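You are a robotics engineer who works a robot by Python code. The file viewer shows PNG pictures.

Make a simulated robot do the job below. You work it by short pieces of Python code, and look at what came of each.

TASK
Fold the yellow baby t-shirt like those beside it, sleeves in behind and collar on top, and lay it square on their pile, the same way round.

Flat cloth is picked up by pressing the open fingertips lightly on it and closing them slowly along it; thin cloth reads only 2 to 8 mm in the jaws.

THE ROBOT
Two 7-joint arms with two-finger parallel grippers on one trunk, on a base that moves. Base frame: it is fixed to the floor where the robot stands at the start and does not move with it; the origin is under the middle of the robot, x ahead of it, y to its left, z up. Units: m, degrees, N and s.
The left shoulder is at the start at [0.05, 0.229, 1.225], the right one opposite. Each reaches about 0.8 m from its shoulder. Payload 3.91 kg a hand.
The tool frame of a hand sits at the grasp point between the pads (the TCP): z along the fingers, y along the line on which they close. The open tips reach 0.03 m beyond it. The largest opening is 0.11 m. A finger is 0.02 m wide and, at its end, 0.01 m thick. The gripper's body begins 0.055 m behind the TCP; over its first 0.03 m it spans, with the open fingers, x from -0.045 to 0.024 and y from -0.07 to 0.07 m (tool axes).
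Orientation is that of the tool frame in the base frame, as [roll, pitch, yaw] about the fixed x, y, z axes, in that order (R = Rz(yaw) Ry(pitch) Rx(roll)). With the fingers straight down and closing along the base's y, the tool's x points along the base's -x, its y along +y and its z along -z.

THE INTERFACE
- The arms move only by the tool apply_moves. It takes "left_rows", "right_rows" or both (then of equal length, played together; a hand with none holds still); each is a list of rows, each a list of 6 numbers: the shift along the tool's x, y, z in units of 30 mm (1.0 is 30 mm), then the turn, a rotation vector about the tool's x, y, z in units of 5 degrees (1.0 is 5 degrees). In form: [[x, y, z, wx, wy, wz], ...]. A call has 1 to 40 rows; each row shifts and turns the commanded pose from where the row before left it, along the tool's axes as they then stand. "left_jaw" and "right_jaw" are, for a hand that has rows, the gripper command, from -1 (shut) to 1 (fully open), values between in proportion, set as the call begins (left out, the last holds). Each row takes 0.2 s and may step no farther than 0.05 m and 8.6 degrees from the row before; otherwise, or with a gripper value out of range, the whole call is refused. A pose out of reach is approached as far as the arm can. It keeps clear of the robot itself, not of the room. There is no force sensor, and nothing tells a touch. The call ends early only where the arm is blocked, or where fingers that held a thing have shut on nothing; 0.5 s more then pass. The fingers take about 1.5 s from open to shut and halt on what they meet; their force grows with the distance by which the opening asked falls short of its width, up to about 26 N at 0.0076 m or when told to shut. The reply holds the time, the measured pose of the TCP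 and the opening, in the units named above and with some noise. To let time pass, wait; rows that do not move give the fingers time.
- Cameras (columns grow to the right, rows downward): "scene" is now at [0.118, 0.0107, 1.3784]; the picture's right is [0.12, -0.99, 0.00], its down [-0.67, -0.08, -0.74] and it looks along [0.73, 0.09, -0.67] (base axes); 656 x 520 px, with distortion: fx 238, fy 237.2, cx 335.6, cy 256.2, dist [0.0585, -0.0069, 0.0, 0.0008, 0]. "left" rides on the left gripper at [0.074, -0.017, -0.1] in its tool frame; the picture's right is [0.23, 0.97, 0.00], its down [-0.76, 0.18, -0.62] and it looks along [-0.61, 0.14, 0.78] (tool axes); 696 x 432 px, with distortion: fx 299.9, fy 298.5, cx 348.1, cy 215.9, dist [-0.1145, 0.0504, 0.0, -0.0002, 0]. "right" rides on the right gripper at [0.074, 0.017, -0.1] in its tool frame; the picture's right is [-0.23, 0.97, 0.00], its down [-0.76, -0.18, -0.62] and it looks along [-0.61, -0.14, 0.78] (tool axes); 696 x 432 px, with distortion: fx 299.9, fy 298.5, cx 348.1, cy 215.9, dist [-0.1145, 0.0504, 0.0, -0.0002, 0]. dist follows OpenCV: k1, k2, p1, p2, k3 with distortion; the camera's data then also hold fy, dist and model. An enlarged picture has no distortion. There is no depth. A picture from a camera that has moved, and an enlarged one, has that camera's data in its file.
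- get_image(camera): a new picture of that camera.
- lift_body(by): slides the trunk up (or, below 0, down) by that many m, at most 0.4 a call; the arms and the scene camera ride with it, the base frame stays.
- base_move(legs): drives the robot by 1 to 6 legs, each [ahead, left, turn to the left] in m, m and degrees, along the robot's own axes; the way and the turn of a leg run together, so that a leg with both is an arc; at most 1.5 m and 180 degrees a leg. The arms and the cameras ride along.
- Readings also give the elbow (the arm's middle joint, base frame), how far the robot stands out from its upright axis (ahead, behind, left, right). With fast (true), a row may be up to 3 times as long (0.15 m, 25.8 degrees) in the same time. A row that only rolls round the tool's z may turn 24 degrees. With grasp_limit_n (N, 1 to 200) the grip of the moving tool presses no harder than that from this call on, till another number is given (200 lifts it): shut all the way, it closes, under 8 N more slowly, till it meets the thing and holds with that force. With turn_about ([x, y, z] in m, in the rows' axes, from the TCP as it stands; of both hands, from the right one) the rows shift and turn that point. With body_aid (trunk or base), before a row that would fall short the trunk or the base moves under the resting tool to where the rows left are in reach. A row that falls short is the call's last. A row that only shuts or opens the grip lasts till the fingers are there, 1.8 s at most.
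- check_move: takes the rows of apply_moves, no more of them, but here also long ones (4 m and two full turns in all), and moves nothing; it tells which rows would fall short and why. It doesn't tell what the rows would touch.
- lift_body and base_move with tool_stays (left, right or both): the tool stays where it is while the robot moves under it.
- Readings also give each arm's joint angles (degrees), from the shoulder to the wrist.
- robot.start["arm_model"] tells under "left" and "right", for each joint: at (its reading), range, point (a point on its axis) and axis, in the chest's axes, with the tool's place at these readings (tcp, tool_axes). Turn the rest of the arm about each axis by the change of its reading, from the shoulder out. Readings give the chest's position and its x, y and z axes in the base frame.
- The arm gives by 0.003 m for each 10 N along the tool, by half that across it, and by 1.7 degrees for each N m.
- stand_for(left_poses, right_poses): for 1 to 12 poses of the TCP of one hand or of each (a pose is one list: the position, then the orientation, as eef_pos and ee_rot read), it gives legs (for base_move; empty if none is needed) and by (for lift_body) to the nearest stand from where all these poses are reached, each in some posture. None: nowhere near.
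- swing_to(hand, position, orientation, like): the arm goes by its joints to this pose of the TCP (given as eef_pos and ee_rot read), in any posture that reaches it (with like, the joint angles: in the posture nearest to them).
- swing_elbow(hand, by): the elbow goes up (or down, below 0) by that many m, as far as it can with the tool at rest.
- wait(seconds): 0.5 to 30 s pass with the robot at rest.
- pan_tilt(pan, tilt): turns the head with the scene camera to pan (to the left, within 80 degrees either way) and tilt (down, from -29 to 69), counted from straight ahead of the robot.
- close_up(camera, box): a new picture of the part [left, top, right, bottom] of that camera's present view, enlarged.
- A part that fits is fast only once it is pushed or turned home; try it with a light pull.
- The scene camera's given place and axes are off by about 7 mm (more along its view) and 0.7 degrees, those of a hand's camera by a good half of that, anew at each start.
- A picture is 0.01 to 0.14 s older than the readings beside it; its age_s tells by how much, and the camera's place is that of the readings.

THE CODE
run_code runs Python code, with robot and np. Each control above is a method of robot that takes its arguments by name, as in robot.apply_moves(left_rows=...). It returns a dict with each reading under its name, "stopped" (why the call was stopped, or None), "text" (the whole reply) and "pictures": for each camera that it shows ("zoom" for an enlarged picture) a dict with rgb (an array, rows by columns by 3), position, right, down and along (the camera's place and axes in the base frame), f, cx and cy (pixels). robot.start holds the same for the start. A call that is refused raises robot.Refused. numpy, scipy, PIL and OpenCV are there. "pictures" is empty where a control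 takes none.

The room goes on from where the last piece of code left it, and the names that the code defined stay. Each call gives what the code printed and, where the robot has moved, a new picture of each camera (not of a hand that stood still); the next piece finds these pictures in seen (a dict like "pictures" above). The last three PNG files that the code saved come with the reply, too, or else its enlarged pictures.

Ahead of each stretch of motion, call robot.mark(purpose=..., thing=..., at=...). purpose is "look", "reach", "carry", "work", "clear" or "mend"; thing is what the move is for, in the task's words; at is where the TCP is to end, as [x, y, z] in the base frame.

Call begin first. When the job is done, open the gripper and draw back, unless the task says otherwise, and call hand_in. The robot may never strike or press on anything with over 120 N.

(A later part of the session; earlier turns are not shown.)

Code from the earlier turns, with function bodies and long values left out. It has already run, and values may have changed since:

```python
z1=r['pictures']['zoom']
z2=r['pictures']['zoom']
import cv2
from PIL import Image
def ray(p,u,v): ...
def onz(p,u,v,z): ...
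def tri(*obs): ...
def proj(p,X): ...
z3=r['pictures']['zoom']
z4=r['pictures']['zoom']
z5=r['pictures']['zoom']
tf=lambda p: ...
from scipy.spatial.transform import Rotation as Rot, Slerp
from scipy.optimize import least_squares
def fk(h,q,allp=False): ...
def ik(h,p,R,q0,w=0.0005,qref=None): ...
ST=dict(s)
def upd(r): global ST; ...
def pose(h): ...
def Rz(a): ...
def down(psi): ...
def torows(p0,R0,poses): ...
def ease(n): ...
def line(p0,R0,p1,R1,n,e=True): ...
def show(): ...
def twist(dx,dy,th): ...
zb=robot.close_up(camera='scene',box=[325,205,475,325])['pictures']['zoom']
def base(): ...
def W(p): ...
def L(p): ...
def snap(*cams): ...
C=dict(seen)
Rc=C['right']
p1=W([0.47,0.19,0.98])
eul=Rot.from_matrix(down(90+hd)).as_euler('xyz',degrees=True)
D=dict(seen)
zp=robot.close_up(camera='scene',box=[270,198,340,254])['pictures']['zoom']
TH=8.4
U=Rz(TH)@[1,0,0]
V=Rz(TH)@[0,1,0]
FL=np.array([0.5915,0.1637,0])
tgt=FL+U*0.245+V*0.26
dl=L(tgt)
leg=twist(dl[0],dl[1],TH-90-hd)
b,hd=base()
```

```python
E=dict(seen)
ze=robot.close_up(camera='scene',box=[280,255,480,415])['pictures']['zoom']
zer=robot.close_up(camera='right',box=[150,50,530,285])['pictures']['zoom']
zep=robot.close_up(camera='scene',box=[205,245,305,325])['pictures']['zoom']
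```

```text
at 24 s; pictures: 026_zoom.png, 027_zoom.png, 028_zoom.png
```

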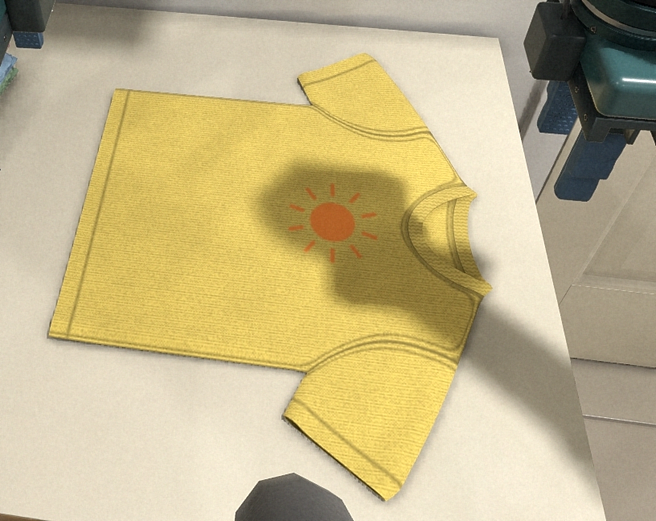

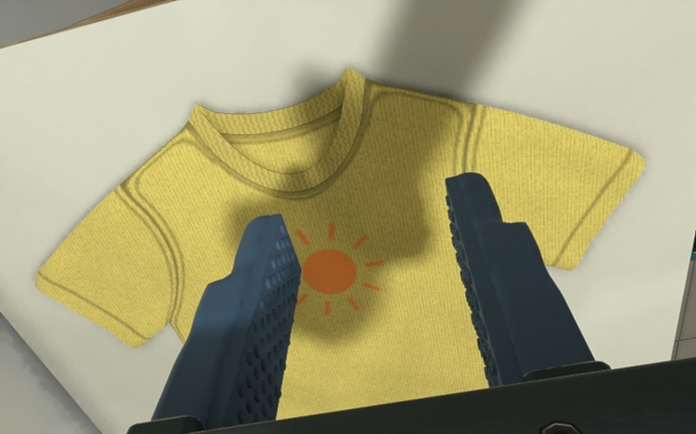

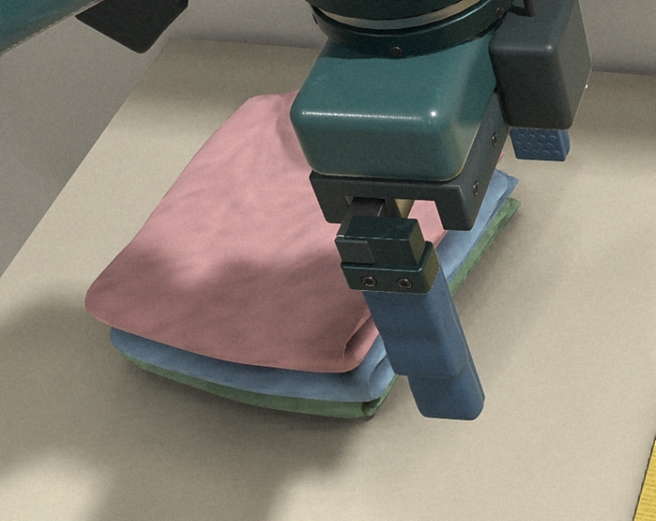

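```python
EL,ER,ES=E['left'],E['right'],E['scene']
OB={'hemL':[('s',z3,90,89),('s',zb,70,281),('s',ze,48,335),('l',EL,267,77),('l',D['left'],507,199)],
'hemR':[('s',z3,413,81),('s',zb,116,99),('r',Rc,104,300),('s',ze,115,89),('l',EL,494,137),('l',D['left'],636,239)],
'colL':[('s',z3,256,412),('s',zb,499,262),('r',Rc,17,73),('s',ze,492,289),('r',zer,350,68),('l',z5,413,215)],
'colR':[('s',z3,404,408),('s',zb,487,191),('s',ze,476,194),('r',zer,197,104),('r',z4,290,243)],
'sun':[('s',z3,294,269),('s',zb,341,207),('r',Rc,74,188),('s',ze,332,221),('r',zer,329,272),('l',EL,341,246)],
'slR_low':[('s',z3,525,226),('s',zb,303,93),('s',ze,297,76),('r',zer,135,348),('l',EL,452,249)],
'slR_tip':[('s',zb,373,77),('s',ze,366,53),('r',zer,35,281)],
'slL_tip':[('s',zb,397,401),('r',Rc,213,133),('l',z5,597,299),('r',z4,659,233),('s',ze,388,500),('r',zer,646,157)],
'slL_low':[('s',zb,297,342),('r',Rc,204,191),('s',ze,282,416),('r',zer,574,270),('l',EL,229,208)],
'pitL':[('s',z3,99,254),('s',zb,318,313),('s',ze,305,372)],
'pitR':[('s',z3,480,244),('s',zb,319,117),('s',ze,311,106)],
'shL':[('s',z3,140,371),('s',ze,458,366),('r',zer,478,105)],
'shR':[('s',z3,492,363),('s',ze,429,130),('r',zer,120,184)],
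'FL':[('s',z1,50,474),('s',zb,613,480),('l',C['left'],49,115),('l',z5,647,181),('s',ES,474,446)],
'FR':[('s',z1,631,455),('s',zb,514,69),('l',z5,31,139),('r',z4,20,269),('s',ze,498,38),('r',ER,54,103)],
'BL':[('s',z1,77,70),('s',C['scene'],229,282),('s',ES,126,393)],
'BR':[('s',z1,414,60),('s',zep,168,38)],
'pkA':[('s',z2,508,267),('s',zp,468,137)],
'pkB':[('s',z2,494,180),('s',zp,305,103)],
'pkC':[('s',z2,484,307),('s',zp,522,173),('l',EL,590,49)],
'blC':[('s',zp,534,208),('s',zep,518,180),('l',EL,574,51)],
'grC':[('s',zp,531,241),('s',zep,521,203),('s',z2,472,385)],
}
pl,Rl=pose('left');pr,Rr=pose('right')
KN=[('s',zep,447,419,pl+Rl@[0,-0.064,0.03]),('s',ze,571,199,pr+Rr@[0,0.031,0.03])]
CAL={k:np.zeros(6) for k in 'slr'}
def fix(p,c,cal=None):
    d=(CAL if cal is None else cal)[c];M=np.stack([p['right'],p['down'],p['along']],1)
    q=dict(p);q['position']=np.array(p['position'])+M@d[:3];M=M@Rot.from_rotvec(d[3:]).as_matrix()
    q['right'],q['down'],q['along']=M.T;return q
names=list(OB);x0=np.r_[np.zeros(18),0.755,np.concatenate([tri(*[o[1:] for o in OB[n]])[0] for n in names])]
shirt=['hemL','hemR','colL','colR','sun','slR_low','slR_tip','slL_tip','slL_low','pitL','pitR','shL','shR']
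def res(x,v=False):
    cal={k:x[6*i:6*i+6] for i,k in enumerate('slr')};zt=x[18];X=x[19:].reshape(-1,3);out=[]
    out+=list(cal['s']/np.r_[.005,.005,.008,[np.radians(.5)]*3])
    for k in 'lr':out+=list(cal[k]/np.r_[.004,.004,.005,[np.radians(.4)]*3])
    def e(c,p,u,v_,Xi,sg):
        q=fix(p,c,cal);dist=np.linalg.norm(Xi-q['position']);return (proj(q,Xi)[0]-[u,v_])/p['f']*dist/sg
    for n,Xi in zip(names,X):
        for c,p,u,v_ in OB[n]:
            ee=e(c,p,u,v_,Xi,0.002 if c=='s' else 0.003);out+=list(ee)
            if v and np.linalg.norm(ee)>1.8:print('   ',n,c,u,v_,ee)
        if n in shirt:out.append((Xi[2]-zt-0.004)/0.002)
        if n in('FL','FR','BL','BR'):out.append((Xi[2]-zt)/0.001)
    for c,p,u,v_,Xi in KN:
        ee=e(c,p,u,v_,Xi,0.003);out+=list(ee)
        if v:print('kn',ee)
    return np.array(out)
sol=least_squares(res,x0,loss='soft_l1');x=sol.x;res(x,True)
CAL={k:x[6*i:6*i+6] for i,k in enumerate('slr')};ZT=x[18];PT=dict(zip(names,x[19:].reshape(-1,3)))
print('zt',ZT);[print(k,v[:3],np.degrees(v[3:])) for k,v in CAL.items()]
for n in names:print(n,PT[n],L(PT[n]))
```

```text
hemL l 267 77 [1.6131 1.4972]
    hemR l 636 239 [ 2.6876 -0.181 ]
    sun l 341 246 [1.9294 0.9039]
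    slL_low l 229 208 [2.3706 0.833 ]
    FR r 20 269 [-1.717   2.2738]
kn [-0.9314  0.2184]
kn [-0.5654 -1.1257]
zt 0.7554976425003952
s [-0.0009 -0.0019 -0.0022] [ 0.4194 -0.7764  0.3805]
l [ 0.0027  0.0074 -0.011 ] [-0.4312  0.0828  0.172 ]
r [-0.0003 -0.0045  0.0081] [ 0.4269 -0.4461  0.2781]
hemL [1.0232 0.109  0.7596] [0.3956 0.1657 0.7596]
hemR [ 1.0626 -0.1558  0.7595] [0.6634 0.1604 0.7595]
colL [ 0.6829 -0.0317  0.7586] [ 0.4776 -0.1932  0.7586]
colR [ 0.6964 -0.1245  0.759 ] [ 0.5714 -0.1955  0.759 ]
sun [ 0.8196 -0.0588  0.7596] [ 0.5271 -0.063   0.7596]
slR_low [ 0.8822 -0.2242  0.7604] [ 0.7007 -0.0288  0.7604]
slR_tip [ 0.8166 -0.2797  0.7592] [ 0.7445 -0.1028  0.7592]
slL_tip [0.7497 0.1508 0.7606] [ 0.3089 -0.097   0.7606]
slL_low [0.8302 0.1169 0.7601] [ 0.3557 -0.0232  0.7601]
pitL [0.8194 0.0795 0.7595] [ 0.3908 -0.0401  0.7595]
pitR [ 0.8605 -0.1897  0.7592] [ 0.6631 -0.0445  0.7592]
shL [0.7076 0.0417 0.7595] [ 0.4094 -0.1567  0.7595]
shR [ 0.7429 -0.1865  0.7592] [ 0.6403 -0.1599  0.7592]
FL [0.5993 0.1684 0.7554] [ 0.2664 -0.2424  0.7554]
FR [ 0.6775 -0.3442  0.7557] [ 0.7849 -0.2507  0.7557]
BL [1.3689 0.2879 0.7555] [0.2769 0.5364 0.7555]
BR [ 1.4491 -0.2257  0.7553] [0.7967 0.5299 0.7553]
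pkA [ 1.2077 -0.1645  0.8057] [0.6961 0.302  0.8057]
pkB [ 1.2947 -0.1635  0.8087] [0.7096 0.388  0.8087]
pkC [ 1.1765 -0.1525  0.8001] [0.679  0.2733 0.8001]
blC [ 1.1733 -0.1582  0.7753] [0.6842 0.2691 0.7753]
grC [ 1.1717 -0.152   0.7603] [0.6778 0.2687 0.7603]
at 24 s; pictures: none, as the robot has not moved
```

```python
def at(p,c,u,v,z): return L(onz(fix(p,c),u,v,z))
for z in (0.797,0.805):
    print(z)
    print(' zep',[at(zep,'s',u,v,z)[:2] for u,v in [(85,303),(358,368),(247,98),(170,177),(220,355)]])
    print(' zp ',[at(zp,'s',u,v,z)[:2] for u,v in [(392,346),(516,166),(240,112),(120,245),(468,137),(305,103)]])
    print(' z2 ',[at(z2,'s',u,v,z)[:2] for u,v in [(160,142),(455,150),(480,285),(160,272),(508,267),(494,180)]])
def rect(p,c,z,x0=0.25,x1=0.82,y0=-0.28,y1=0.56,res=0.001,grid=0.05):
    # top view in the robot's frame: up = ahead, left = left
    xs=np.arange(x1,x0,-res);ys=np.arange(y1,y0,-res)
    G=np.stack(np.meshgrid(xs,ys,indexing='ij'),-1).reshape(-1,2)
    b,h=base();Pw=np.c_[G,np.full(len(G),z)]@Rz(h).T+b
    q=fix(p,c);uv=proj(q,Pw).reshape(len(xs),len(ys),2).astype(np.float32)
    im=cv2.remap(np.ascontiguousarray(p['rgb']),uv[...,0],uv[...,1],cv2.INTER_CUBIC)
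    if grid:
        ov=im.copy()
        for g in np.arange(np.ceil(x0/grid)*grid,x1,grid):
            i=int(round((x1-g)/res));cv2.line(ov,(0,i),(im.shape[1],i),(0,0,255),1);cv2.putText(im,'%.2f'%g,(2,i-2),0,0.4,(255,0,0),1);cv2.putText(ov,'%.2f'%g,(2,i-2),0,0.4,(255,0,0),1)
        for g in np.arange(np.ceil(y0/grid)*grid,y1,grid):
            j=int(round((y1-g)/res));cv2.line(ov,(j,0),(j,im.shape[0]),(0,0,255),1);cv2.putText(im,'%.2f'%g,(j+2,12),0,0.4,(255,0,0),1);cv2.putText(ov,'%.2f'%g,(j+2,12),0,0.4,(255,0,0),1)
        im=cv2.addWeighted(im,0.7,ov,0.3,0)
    return im
ims=[rect(p,'s',0.803,0.47,0.77,0.22,0.5,0.0007) for p in (z2,zp,zep)]
Image.fromarray(np.hstack(ims)).save('pile.png')
Image.fromarray(rect(ze,'s',0.7595,0.27,0.8,-0.27,0.25,0.0007)).save('shirt.png')
```

```text
0.797
 zep [array([0.5565, 0.4477]), array([0.5333, 0.3006]), array([0.7062, 0.4283]), array([0.6429, 0.4441]), array([0.5335, 0.3684])]
 zp  [array([0.537 , 0.3007]), array([0.6878, 0.2767]), array([0.7159, 0.4252]), array([0.5933, 0.4456]), array([0.7102, 0.3057]), array([0.7294, 0.395 ])]
 z2  [array([0.5481, 0.467 ]), array([0.7044, 0.4463]), array([0.6833, 0.3006]), array([0.5286, 0.3242]), array([0.7013, 0.3175]), array([0.7168, 0.4104])]
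0.805
 zep [array([0.5505, 0.4417]), array([0.5277, 0.2967]), array([0.6982, 0.4226]), array([0.6357, 0.4382]), array([0.5278, 0.3635])]
 zp  [array([0.5267, 0.2975]), array([0.6755, 0.2738]), array([0.7032, 0.4202]), array([0.5823, 0.4404]), array([0.6976, 0.3024]), array([0.7165, 0.3904])]
 z2  [array([0.5453, 0.4504]), array([0.6994, 0.43  ]), array([0.6786, 0.2863]), array([0.526 , 0.3095]), array([0.6964, 0.303 ]), array([0.7116, 0.3946])]
at 24 s; pictures: pile.png, shirt.png
```

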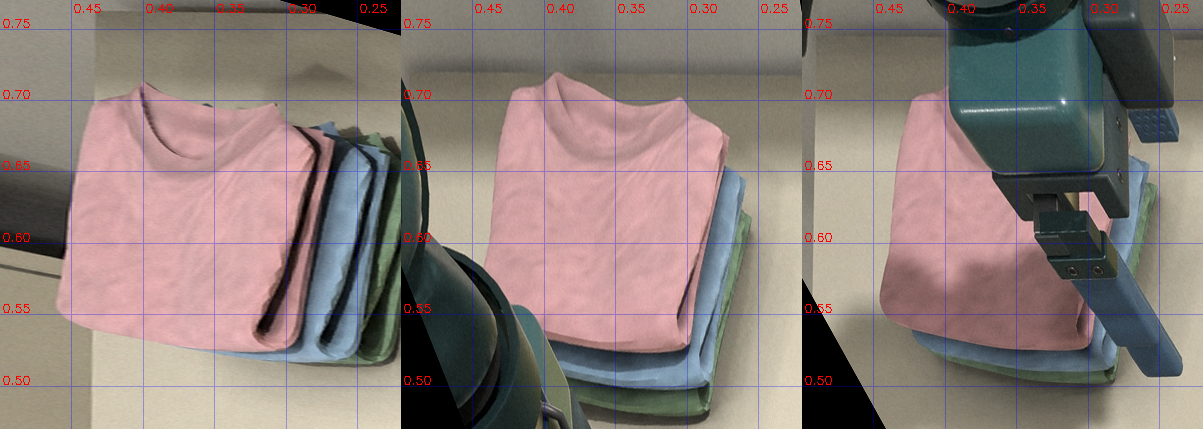

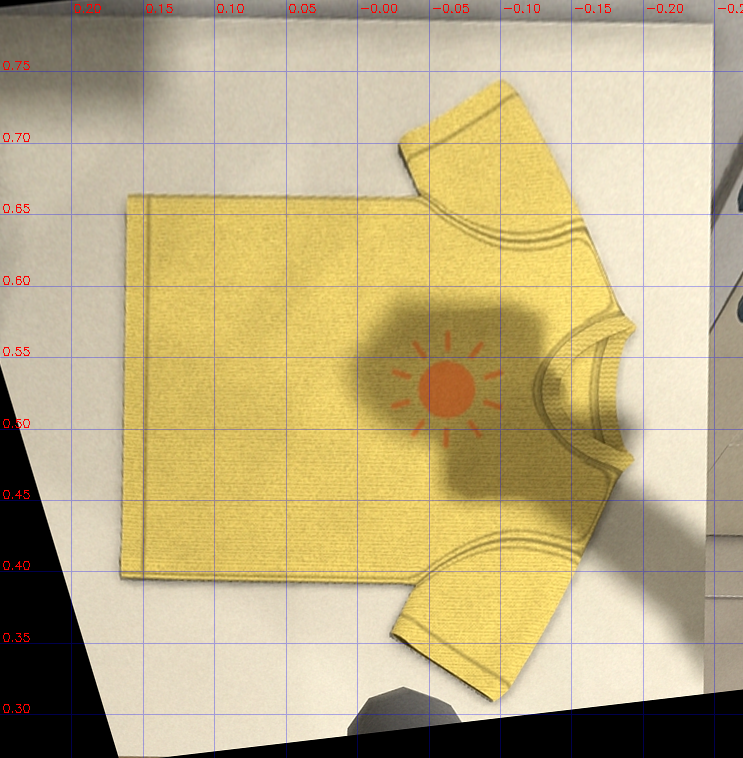

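```python
def Lpose(h):
    p,R=pose(h);b,hd=base();return L(p),Rz(-hd)@R
def Ry(a): return Rot.from_euler('y',a,degrees=True).as_matrix()
def Rx(a): return Rot.from_euler('x',a,degrees=True).as_matrix()
CMD={}
def sync():
    for h in('left','right'):CMD[h]=Lpose(h)
def go(left=None,right=None,check=False,**kw):
    a={}
    for h,ps in(('left',left),('right',right)):
        if ps is not None:a[h+'_rows']=torows(*CMD[h],ps)
    if check:
        return robot.check_move(**a)['text']
    r=upd(robot.apply_moves(**a,**kw))
    if r['stopped']: print('STOPPED',r['stopped']);sync()
    else:
        for h,ps in(('left',left),('right',right)):
            if ps is not None:CMD[h]=ps[-1]
    return r
def err():
    for h in('left','right'):
        p,R=Lpose(h);print(h,p,'d(mm)',np.round((p-CMD[h][0])*1000,1),'rot',np.round(np.degrees(Rot.from_matrix(R@CMD[h][1].T).as_rotvec()),1),'w',ST[h+'_gripper_width'],ST[h+'_joint angles'])
def mark(purpose,thing,p): robot.mark(purpose=purpose,thing=thing,at=[float(v) for v in W(p)])
TS='yellow baby t-shirt'
mark('reach',TS,[0.604,0.148,0.815])
upd(robot.lift_body(by=-0.06));sync();err();print(ST['chest position'],ST['robot x, y, heading'])
pl=line(*CMD['left'],np.array([0.6045,0.148,0.815]),down(89.2),9)
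pr=line(*CMD['right'],np.array([0.600,-0.160,0.815]),down(269.2),9)
t=go(pl,pr,check=True);print(t)
if t.startswith('every'):
    go(pl,pr,left_jaw=-0.2);err()
```

```text
left [0.4706 0.1906 0.9206] d(mm) [0. 0. 0.] rot [0. 0. 0.] w 0.11 [60.3, 39.2, -60.0, 99.5, 68.9, -103.0, -38.0]
right [ 0.4691 -0.1897  0.9213] d(mm) [0. 0. 0.] rot [0. 0. 0.] w 0.0437 [60.9, 38.8, -60.6, 99.3, 69.1, -102.8, -37.8]
[0.7951, 0.4711, 1.1656] [0.7938, 0.471, -80.4]
every row is in reach
left [0.6047 0.147  0.8144] d(mm) [ 0.2 -1.  -0.6] rot [-0.1 -0.1  0.2] w 0.0437 [65.1, 11.5, -65.7, 43.2, 60.0, -84.3, -62.4]
right [ 0.5999 -0.1599  0.814 ] d(mm) [-0.1  0.1 -1. ] rot [ 0.1 -0.   0.3] w 0.0437 [64.6, 13.4, -65.7, 45.4, 60.3, -84.6, -61.7]
at 27 s; pictures: scene, right, left
```

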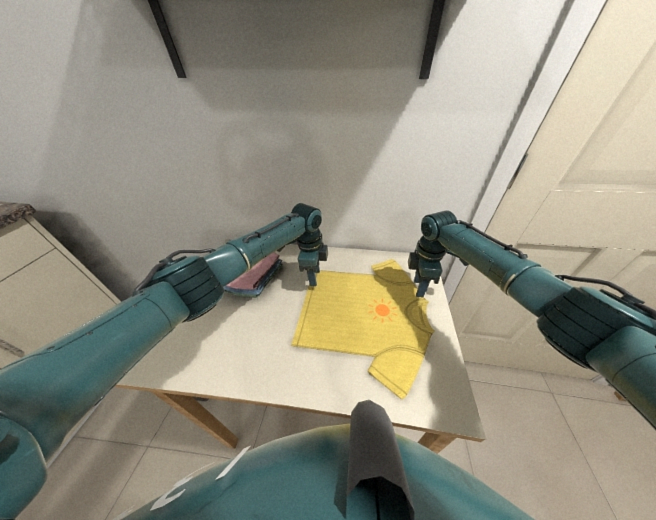

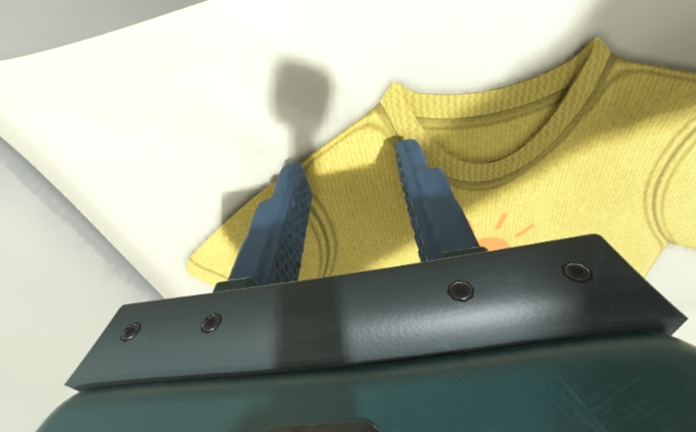

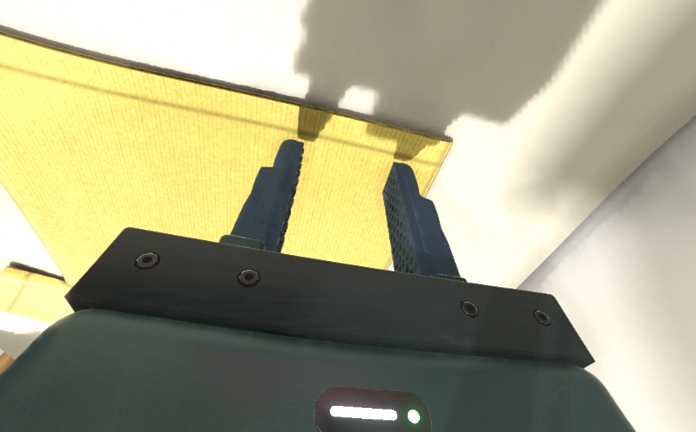

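```python
F=dict(seen)
def overlay(p,c,h,z,w=None,scale=1.5,off=(0,0),cal=True):
    q=fix(p,c) if cal else p;im=cv2.resize(np.ascontiguousarray(p['rgb']),None,fx=scale,fy=scale,interpolation=cv2.INTER_CUBIC)
    P0,R=pose(h);w=ST[h+'_gripper_width'] if w is None else w
    b,hd=base();o=Rz(hd)@[off[0],off[1],0]
    for sg in(-1,1):
        c4=np.array([P0+R@[x,sg*y,0.03] for x,y in[(-.01,w/2),(.01,w/2),(.01,w/2+.01),(-.01,w/2+.01)]])
        cv2.polylines(im,[np.int32((proj(q,c4)+.5)*scale)],True,(0,255,0),1)
        c4=c4+o;c4[:,2]=z
        cv2.polylines(im,[np.int32((proj(q,c4)+.5)*scale)],True,(255,0,0),1)
    return im
Image.fromarray(np.vstack([overlay(F['right'],'r','right',0.7595)[:450],overlay(F['left'],'l','left',0.7595)[:450]])).save('ov.png')
for cal in(True,False):
    f=(lambda p,c:fix(p,c)) if cal else (lambda p,c:p)
    print([L(onz(f(F['right'],'r'),u,v,0.7595)) for u,v in[(391,81),(599,37),(186,263)]],L(onz(f(F['left'],'l'),452,141,0.7595)),L(onz(f(F['left'],'l'),0,30,0.7595)))
```

```text
[array([ 0.572 , -0.1942,  0.7595]), array([ 0.4798, -0.192 ,  0.7595]), array([ 0.737 , -0.1076,  0.7595])] [0.6705 0.1603 0.7595] [0.4284 0.1681 0.7595]
[array([ 0.5701, -0.192 ,  0.7595]), array([ 0.4718, -0.1905,  0.7595]), array([ 0.7456, -0.0978,  0.7595])] [0.6609 0.1649 0.7595] [0.4378 0.1715 0.7595]
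at 27 s; pictures: ov.png
```

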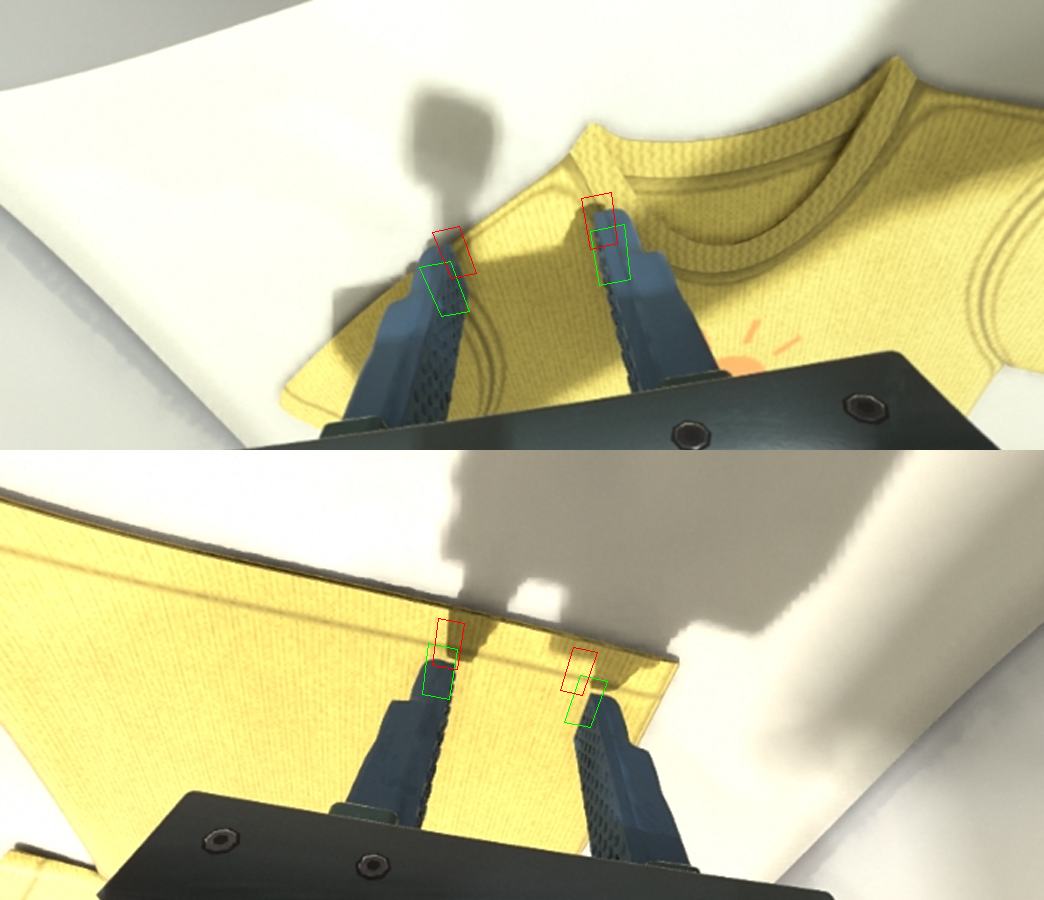

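```python
def shift(h,d,n,R=None):
    p,R0=CMD[h];return line(p,R0,p+np.array(d,float),R0 if R is None else R,n)
def dz(h): return (Lpose(h)[0][2]-CMD[h][0][2])*1000
go(shift('left',[0,0.001,-0.019],4),shift('right',[0,0.003,-0.015],4));err()
act={'left':True,'right':True}
for i in range(8):
    a={h:(shift(h,[0,0,-0.002],1) if act[h] else None) for h in act}
    go(a['left'],a['right'])
    print(ST['time'],[(round(CMD[h][0][2],4),round(dz(h),1)) for h in act])
    for h in act:
        if dz(h)>0.9:act[h]=False
    if not any(act.values()):break
    if CMD['right'][0][2]<0.7855:act['right']=False
err()
```

```text
left [0.6046 0.1487 0.7949] d(mm) [ 0.1 -0.3 -1.1] rot [-0.1 -0.1  0.2] w 0.0437 [64.0, 10.3, -65.9, 39.8, 59.4, -81.7, -64.1]
right [ 0.5997 -0.1567  0.7987] d(mm) [-0.3  0.3 -1.3] rot [ 0.1 -0.   0.2] w 0.0437 [63.7, 12.0, -65.9, 42.9, 59.7, -82.7, -62.4]
29.1 [(np.float64(0.794), np.float64(-0.6)), (np.float64(0.798), np.float64(-0.9))]
29.5 [(np.float64(0.792), np.float64(0.6)), (np.float64(0.796), np.float64(-0.7))]
30.2 [(np.float64(0.79), np.float64(2.4)), (np.float64(0.794), np.float64(-0.3))]
30.5 [(np.float64(0.79), np.float64(2.5)), (np.float64(0.792), np.float64(1.2))]
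left [0.6048 0.1488 0.7925] d(mm) [ 0.3 -0.2  2.5] rot [-0.1 -0.1  0.2] w 0.0437 [63.9, 9.8, -65.9, 38.6, 59.3, -81.2, -64.5]
right [ 0.5999 -0.1568  0.7932] d(mm) [-0.1  0.2  1.2] rot [ 0.1 -0.1  0.2] w 0.0437 [63.4, 11.4, -65.9, 41.4, 59.5, -81.8, -63.1]
at 31 s; pictures: scene, right, left
```

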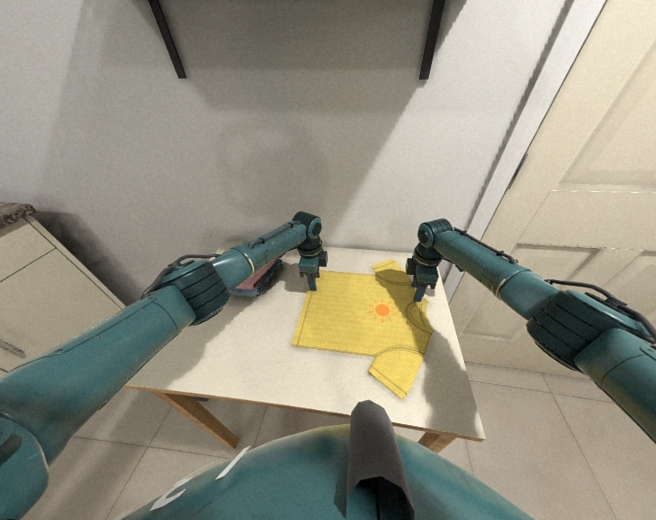

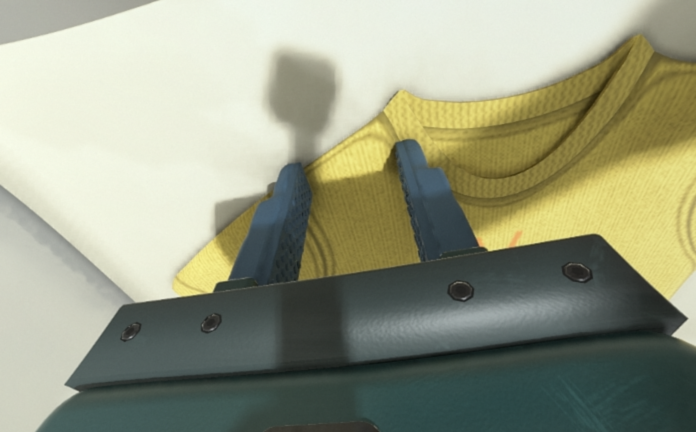

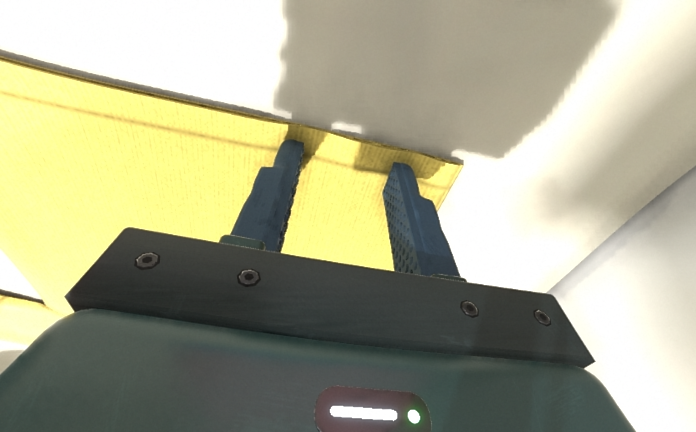

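```python
def jaw(w): return float(np.clip(w/0.055-1,-1,1))
def hold(h,n=1): return [CMD[h]]*n
mark('work',TS,[0.604,0.149,0.792])
go(shift('left',[0,0,0.0015],1),hold('right'),left_jaw=jaw(0.035),right_jaw=jaw(0.035))
for w in(0.026,0.017):
    go(hold('left'),hold('right'),left_jaw=jaw(w),right_jaw=jaw(w))
go(hold('left',2),hold('right',2),left_jaw=-1,right_jaw=-1);err();print(ST['time'])
```

```text
left [0.6051 0.148  0.7927] d(mm) [ 0.6 -1.   1.2] rot [-0.1  0.1 -0.2] w 0.0042 [64.0, 9.5, -65.8, 38.3, 59.4, -81.3, -65.1]
right [ 0.6015 -0.1565  0.7935] d(mm) [1.5 0.5 1.5] rot [-0.1 -0.6  0.2] w 0.0055 [63.4, 11.3, -65.9, 41.5, 59.0, -81.5, -62.9]
38.6
at 39 s; pictures: scene, right, left
```

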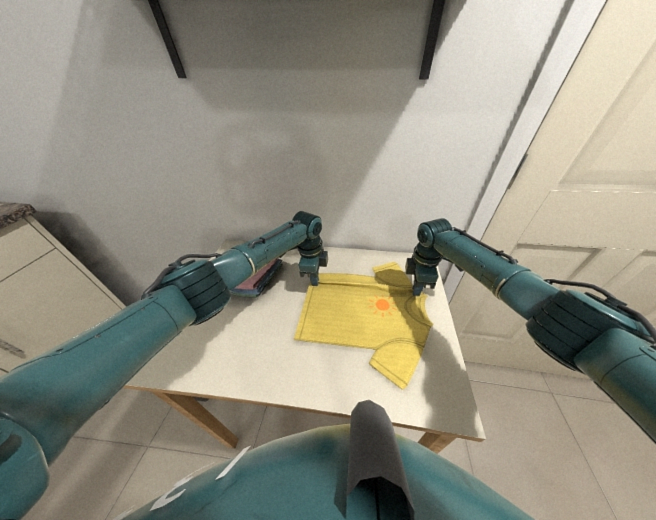

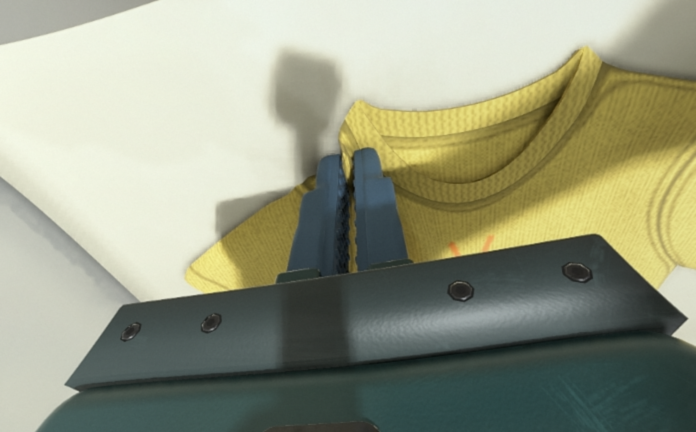

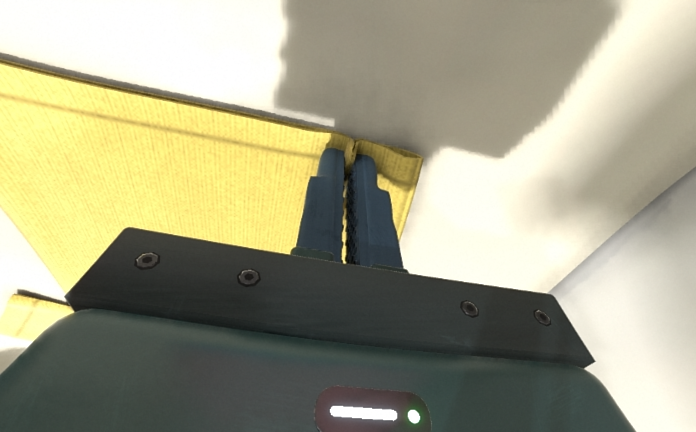

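```python
G0=dict(seen)
mark('work',TS,[0.60,0.149,0.875])
go(shift('left',[0,-0.001,0.085],7),shift('right',[0,0.001,0.083],7));err()
z=robot.close_up(camera='scene',box=[270,230,470,390])
z=robot.close_up(camera='left',box=[200,60,500,246])
```

```text
STOPPED stopped in row 7 (right hand): the held thing left the tool; the commanded pose is now the measured one
left [0.6048 0.1468 0.8676] d(mm) [0. 0. 0.] rot [0. 0. 0.] w 0.004 [68.2, 13.9, -63.3, 49.6, 60.6, -91.4, -60.3]
right [ 0.5998 -0.1566  0.8661] d(mm) [0. 0. 0.] rot [0. 0. 0.] w 0.0 [67.4, 15.7, -63.3, 52.4, 60.6, -91.3, -58.4]
at 40 s; pictures: scene, right, left, 045_zoom.png, 046_zoom.png
```

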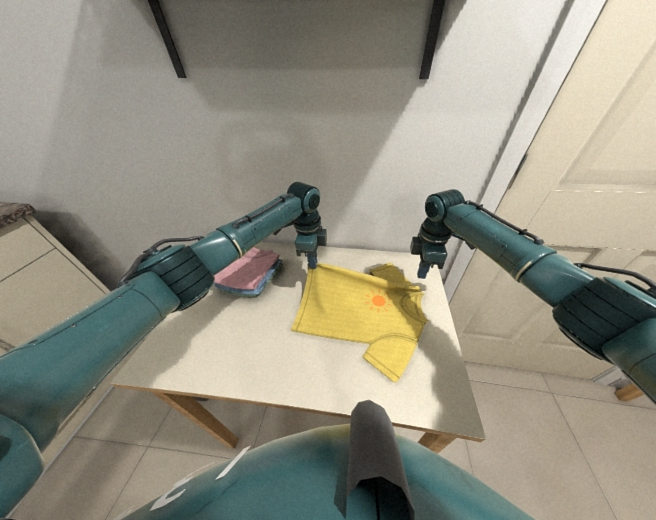

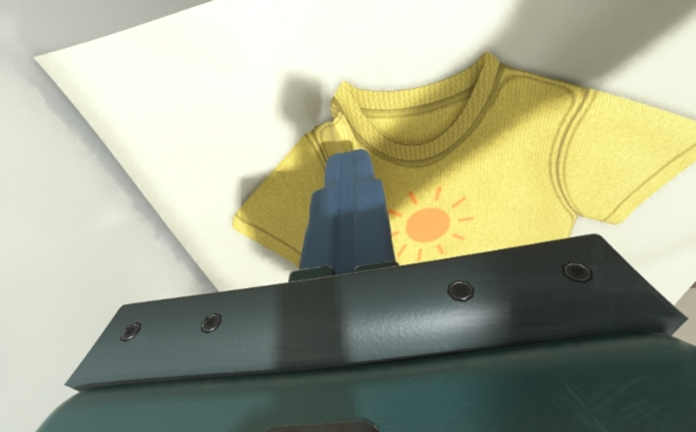

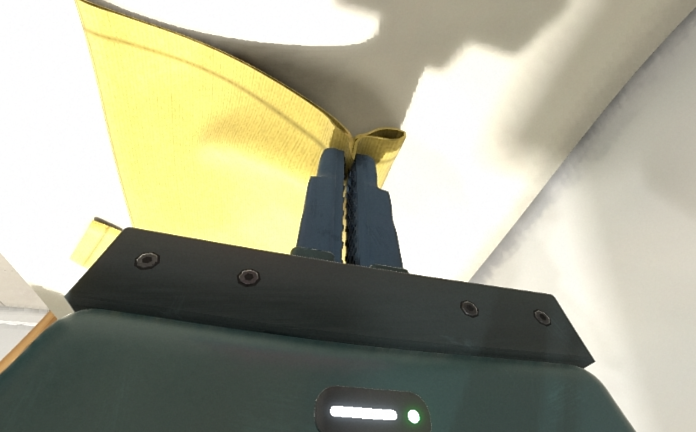

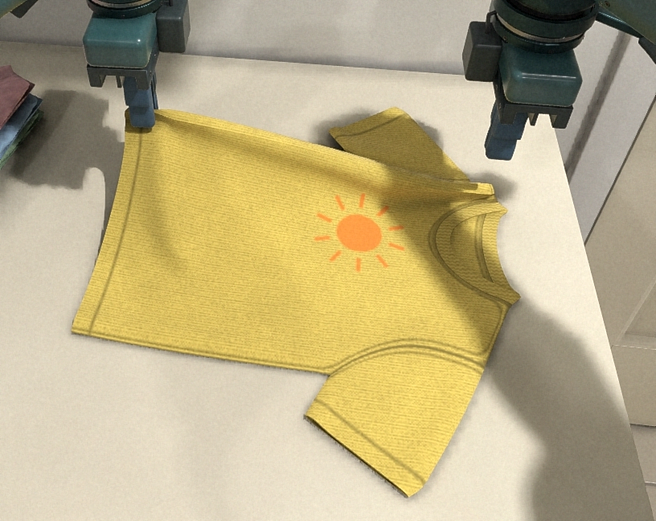

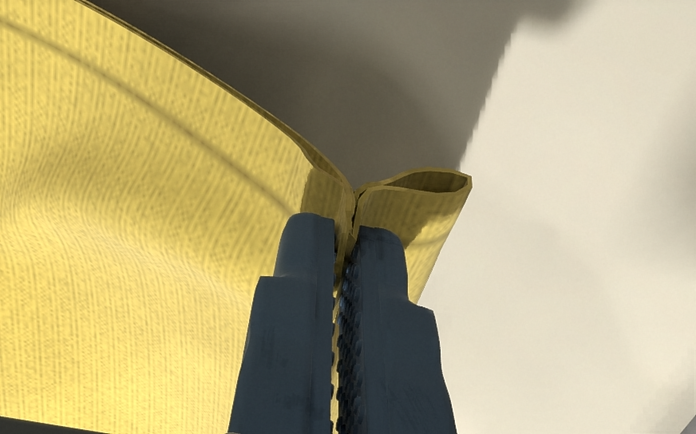

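```python
G1=dict(seen)
za=robot.close_up(camera='scene',box=[370,250,446,310])['pictures']['zoom']
zr=robot.close_up(camera='right',box=[220,50,480,211])['pictures']['zoom']
Image.fromarray(cv2.resize(np.ascontiguousarray(G0['right']['rgb'][70:290,220:480]),None,fx=3,fy=3,interpolation=cv2.INTER_CUBIC)).save('g0.png')
Image.fromarray(za['rgb']).save('za.png');Image.fromarray(zr['rgb']).save('zr.png')
```

```text
at 41 s; pictures: g0.png, za.png, zr.png
```

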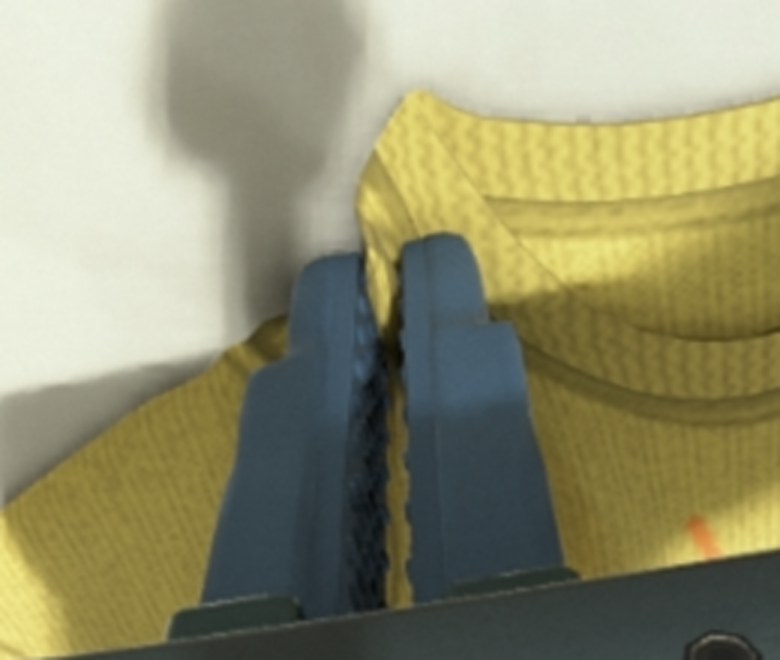

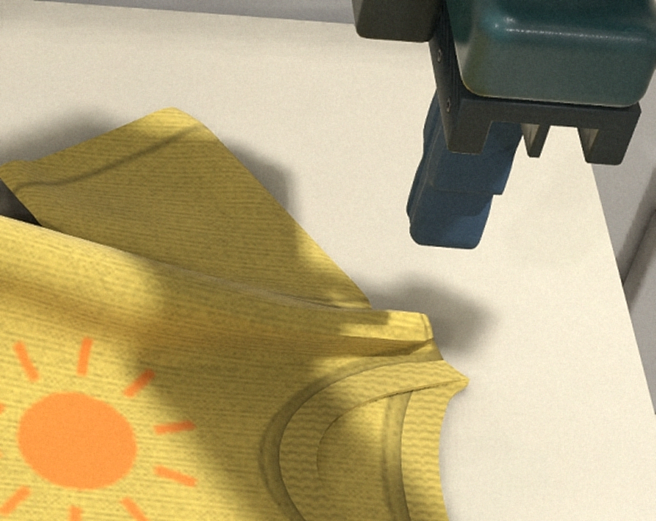

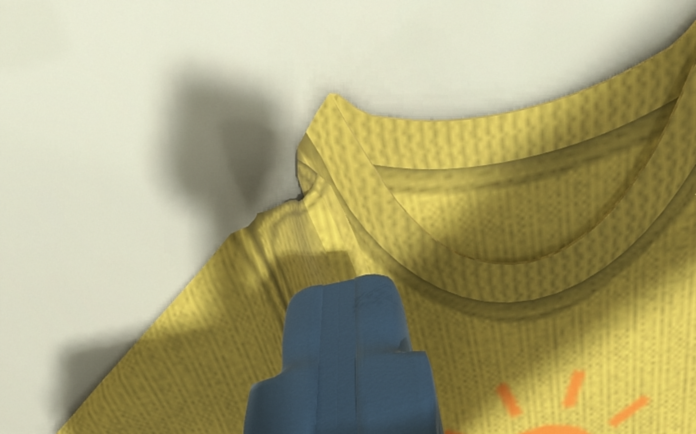

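```python
def tri2(*o): 
    x,e=tri(*[(fix(p,c),u,v) for c,p,u,v in o]);return L(x),e
print('ridge end',tri2(('s',za,428,314),('r',zr,303,198)))
print('collar tip',tri2(('s',za,468,381),('r',zr,333,93)))
print('sun',tri2(('s',za,77,440),('r',G1['right'],427,225)))
for z in(0.775,0.78):print([at(za,'s',u,v,z) for u,v in[(428,314),(370,309),(300,302)]])
print([at(za,'s',u,v,0.7625) for u,v in[(432,341),(370,305),(300,360)]])
Image.fromarray(overlay(G1['right'],'r','right',0.7625,w=0.036,off=(0.003,0.014),cal=False,scale=2)[:600,300:1100]).save('ov.png')
```

```text
ridge end (array([ 0.6079, -0.1689,  0.7812]), [0.0002, 0.0002])
collar tip (array([ 0.5967, -0.1849,  0.7613]), [0.0004, 0.0004])
sun (array([ 0.5581, -0.0523,  0.7596]), [0.0001, 0.0001])
[array([ 0.6132, -0.1711,  0.775 ]), array([ 0.6134, -0.1516,  0.775 ]), array([ 0.614, -0.128,  0.775])]
[array([ 0.6087, -0.1694,  0.78  ]), array([ 0.6089, -0.1501,  0.78  ]), array([ 0.6095, -0.1267,  0.78  ])]
[array([ 0.6121, -0.175 ,  0.7625]), array([ 0.6266, -0.1556,  0.7625]), array([ 0.5986, -0.1288,  0.7625])]
at 41 s; pictures: ov.png
```

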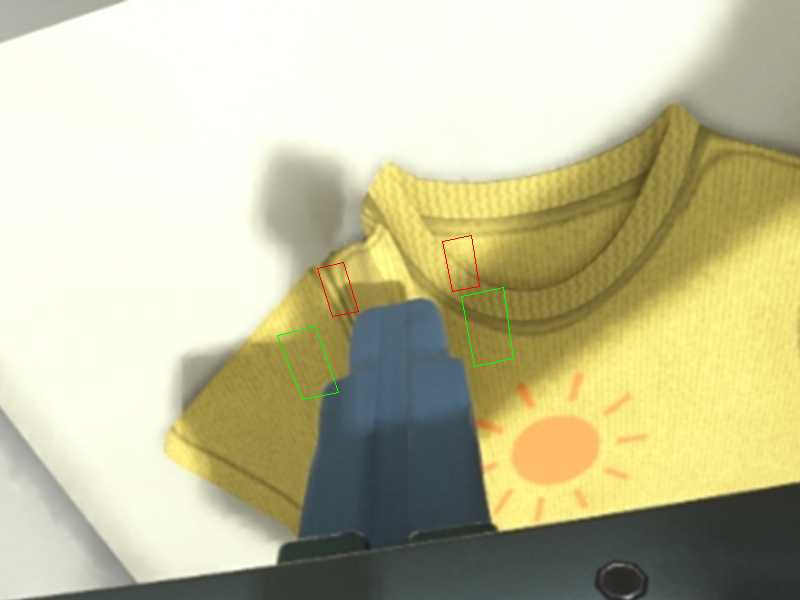

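```python
mark('mend',TS,[0.614,-0.146,0.793])
p,R=CMD['right']
ps=line(p,R,np.array([0.614,-0.146,0.82]),down(269.2),5,e=False);ps+=line(*ps[-1],np.array([0.614,-0.146,0.7935]),down(269.2),5)
go(None,ps,right_jaw=jaw(0.034));err()
zr=robot.close_up(camera='right',box=[220,50,480,260])['pictures']['zoom']
za=robot.close_up(camera='scene',box=[370,250,446,310])['pictures']['zoom']
```

```text
left [0.6046 0.1467 0.8676] d(mm) [-0.1 -0.1  0. ] rot [0.  0.1 0.1] w 0.004 [68.2, 13.9, -63.3, 49.6, 60.6, -91.5, -60.3]
right [ 0.614  -0.1463  0.794 ] d(mm) [-0.  -0.3  0.5] rot [ 0.3 -0.2  0.1] w 0.034 [65.4, 5.7, -64.1, 31.2, 58.2, -80.1, -67.1]
at 43 s; pictures: scene, right, 051_zoom.png, 052_zoom.png
```

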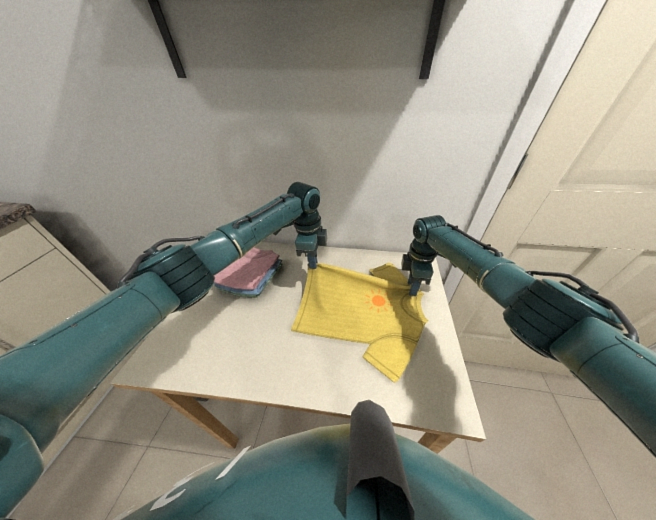

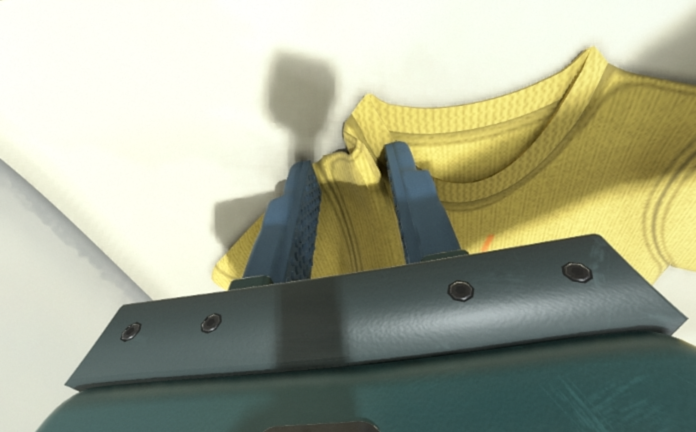

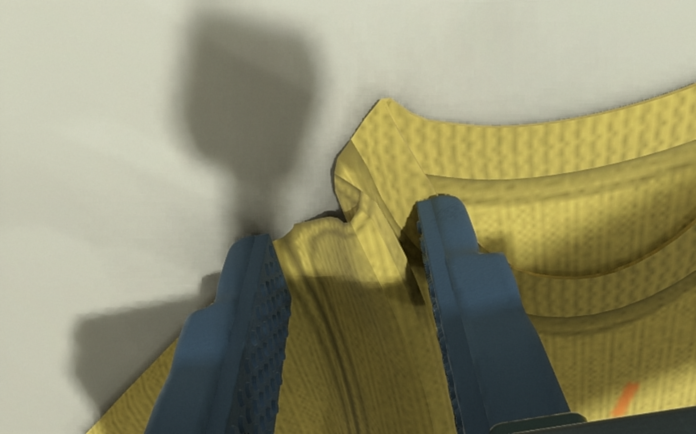

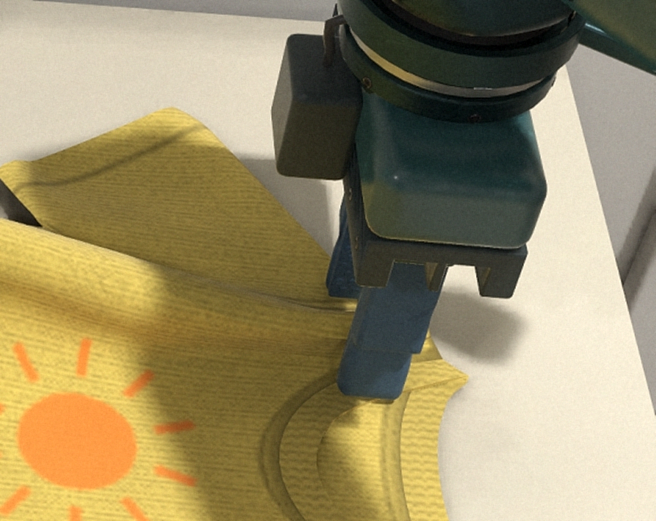

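```python
mark('mend',TS,[0.605,-0.149,0.868])
for w in(0.025,0.016):
    go(None,hold('right'),right_jaw=jaw(w))
go(None,hold('right',2),right_jaw=-1);err()
H0=snap('right')
p,R=CMD['right']
go(None,line(p,R,np.array([0.605,-0.149,0.868]),R,7));err()
Image.fromarray(cv2.resize(np.ascontiguousarray(H0['right']['rgb'][70:290,220:480]),None,fx=3,fy=3,interpolation=cv2.INTER_CUBIC)).save('g0.png')
za=robot.close_up(camera='scene',box=[270,230,470,390])['pictures']['zoom'];Image.fromarray(za['rgb']).save('za.png')
```

```text
left [0.6047 0.1468 0.8676] d(mm) [-0.1  0.   0. ] rot [0.  0.1 0.1] w 0.004 [68.2, 13.9, -63.3, 49.6, 60.6, -91.5, -60.3]
right [ 0.6145 -0.1463  0.7941] d(mm) [ 0.5 -0.3  0.6] rot [ 0.3 -0.3  0.1] w 0.0057 [65.4, 5.7, -64.0, 31.1, 58.1, -80.0, -67.1]
STOPPED stopped in row 7 (right hand): the held thing left the tool; the commanded pose is now the measured one
left [0.6048 0.1468 0.8676] d(mm) [0. 0. 0.] rot [0. 0. 0.] w 0.004 [68.2, 13.9, -63.3, 49.6, 60.6, -91.5, -60.3]
right [ 0.605  -0.1493  0.8674] d(mm) [0. 0. 0.] rot [0. 0. 0.] w 0.0 [67.7, 13.2, -61.8, 49.2, 58.9, -91.7, -59.5]
at 51 s; pictures: scene, right, g0.png, za.png
```

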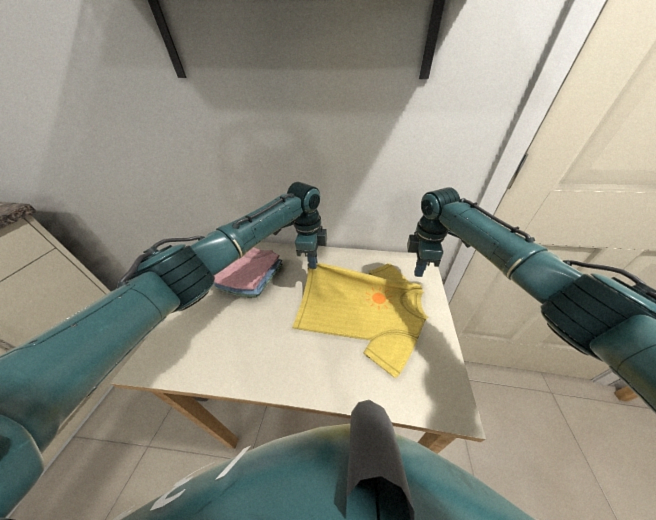

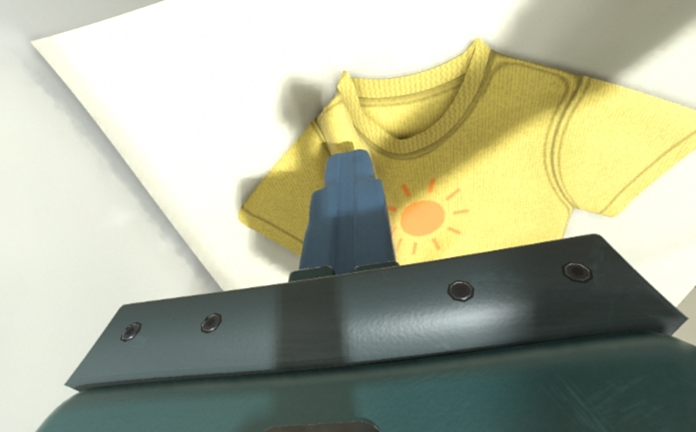

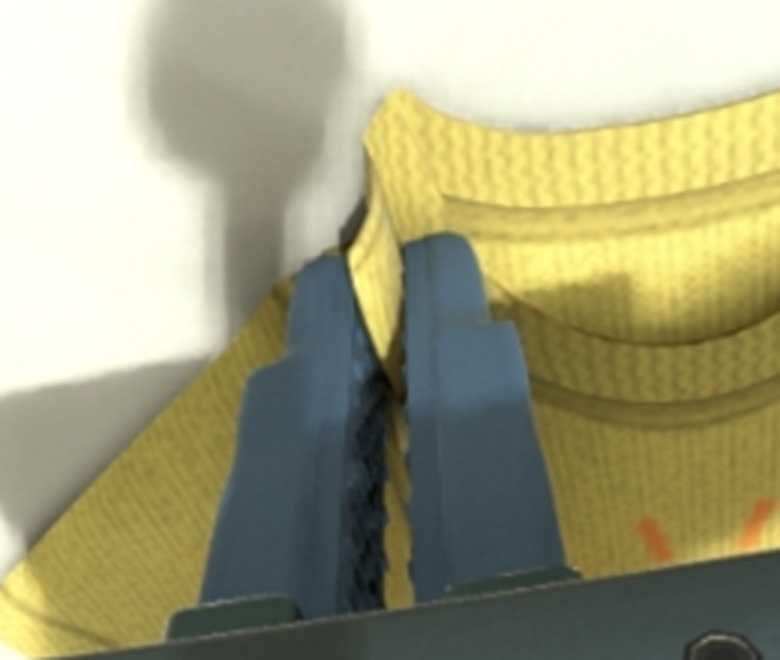

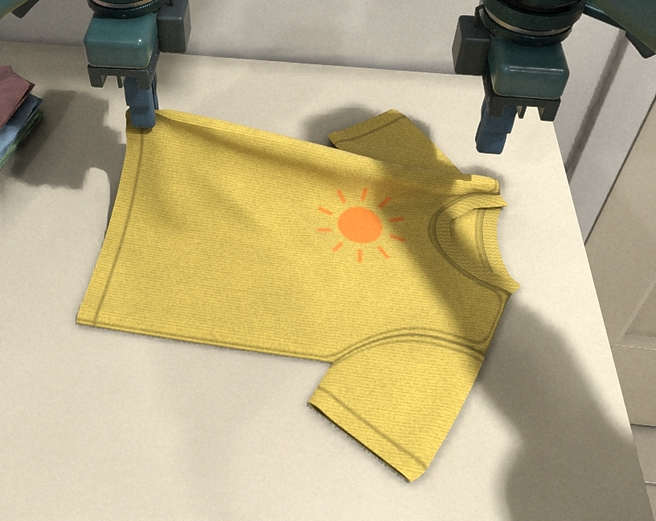

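```python
G2=dict(seen)
za=robot.close_up(camera='scene',box=[360,250,446,318])['pictures']['zoom']
zr=robot.close_up(camera='right',box=[220,30,500,250])['pictures']['zoom']
zl=robot.close_up(camera='left',box=[200,60,500,246])['pictures']['zoom']
```

```text
at 51 s; pictures: 061_zoom.png, 062_zoom.png, 063_zoom.png
```

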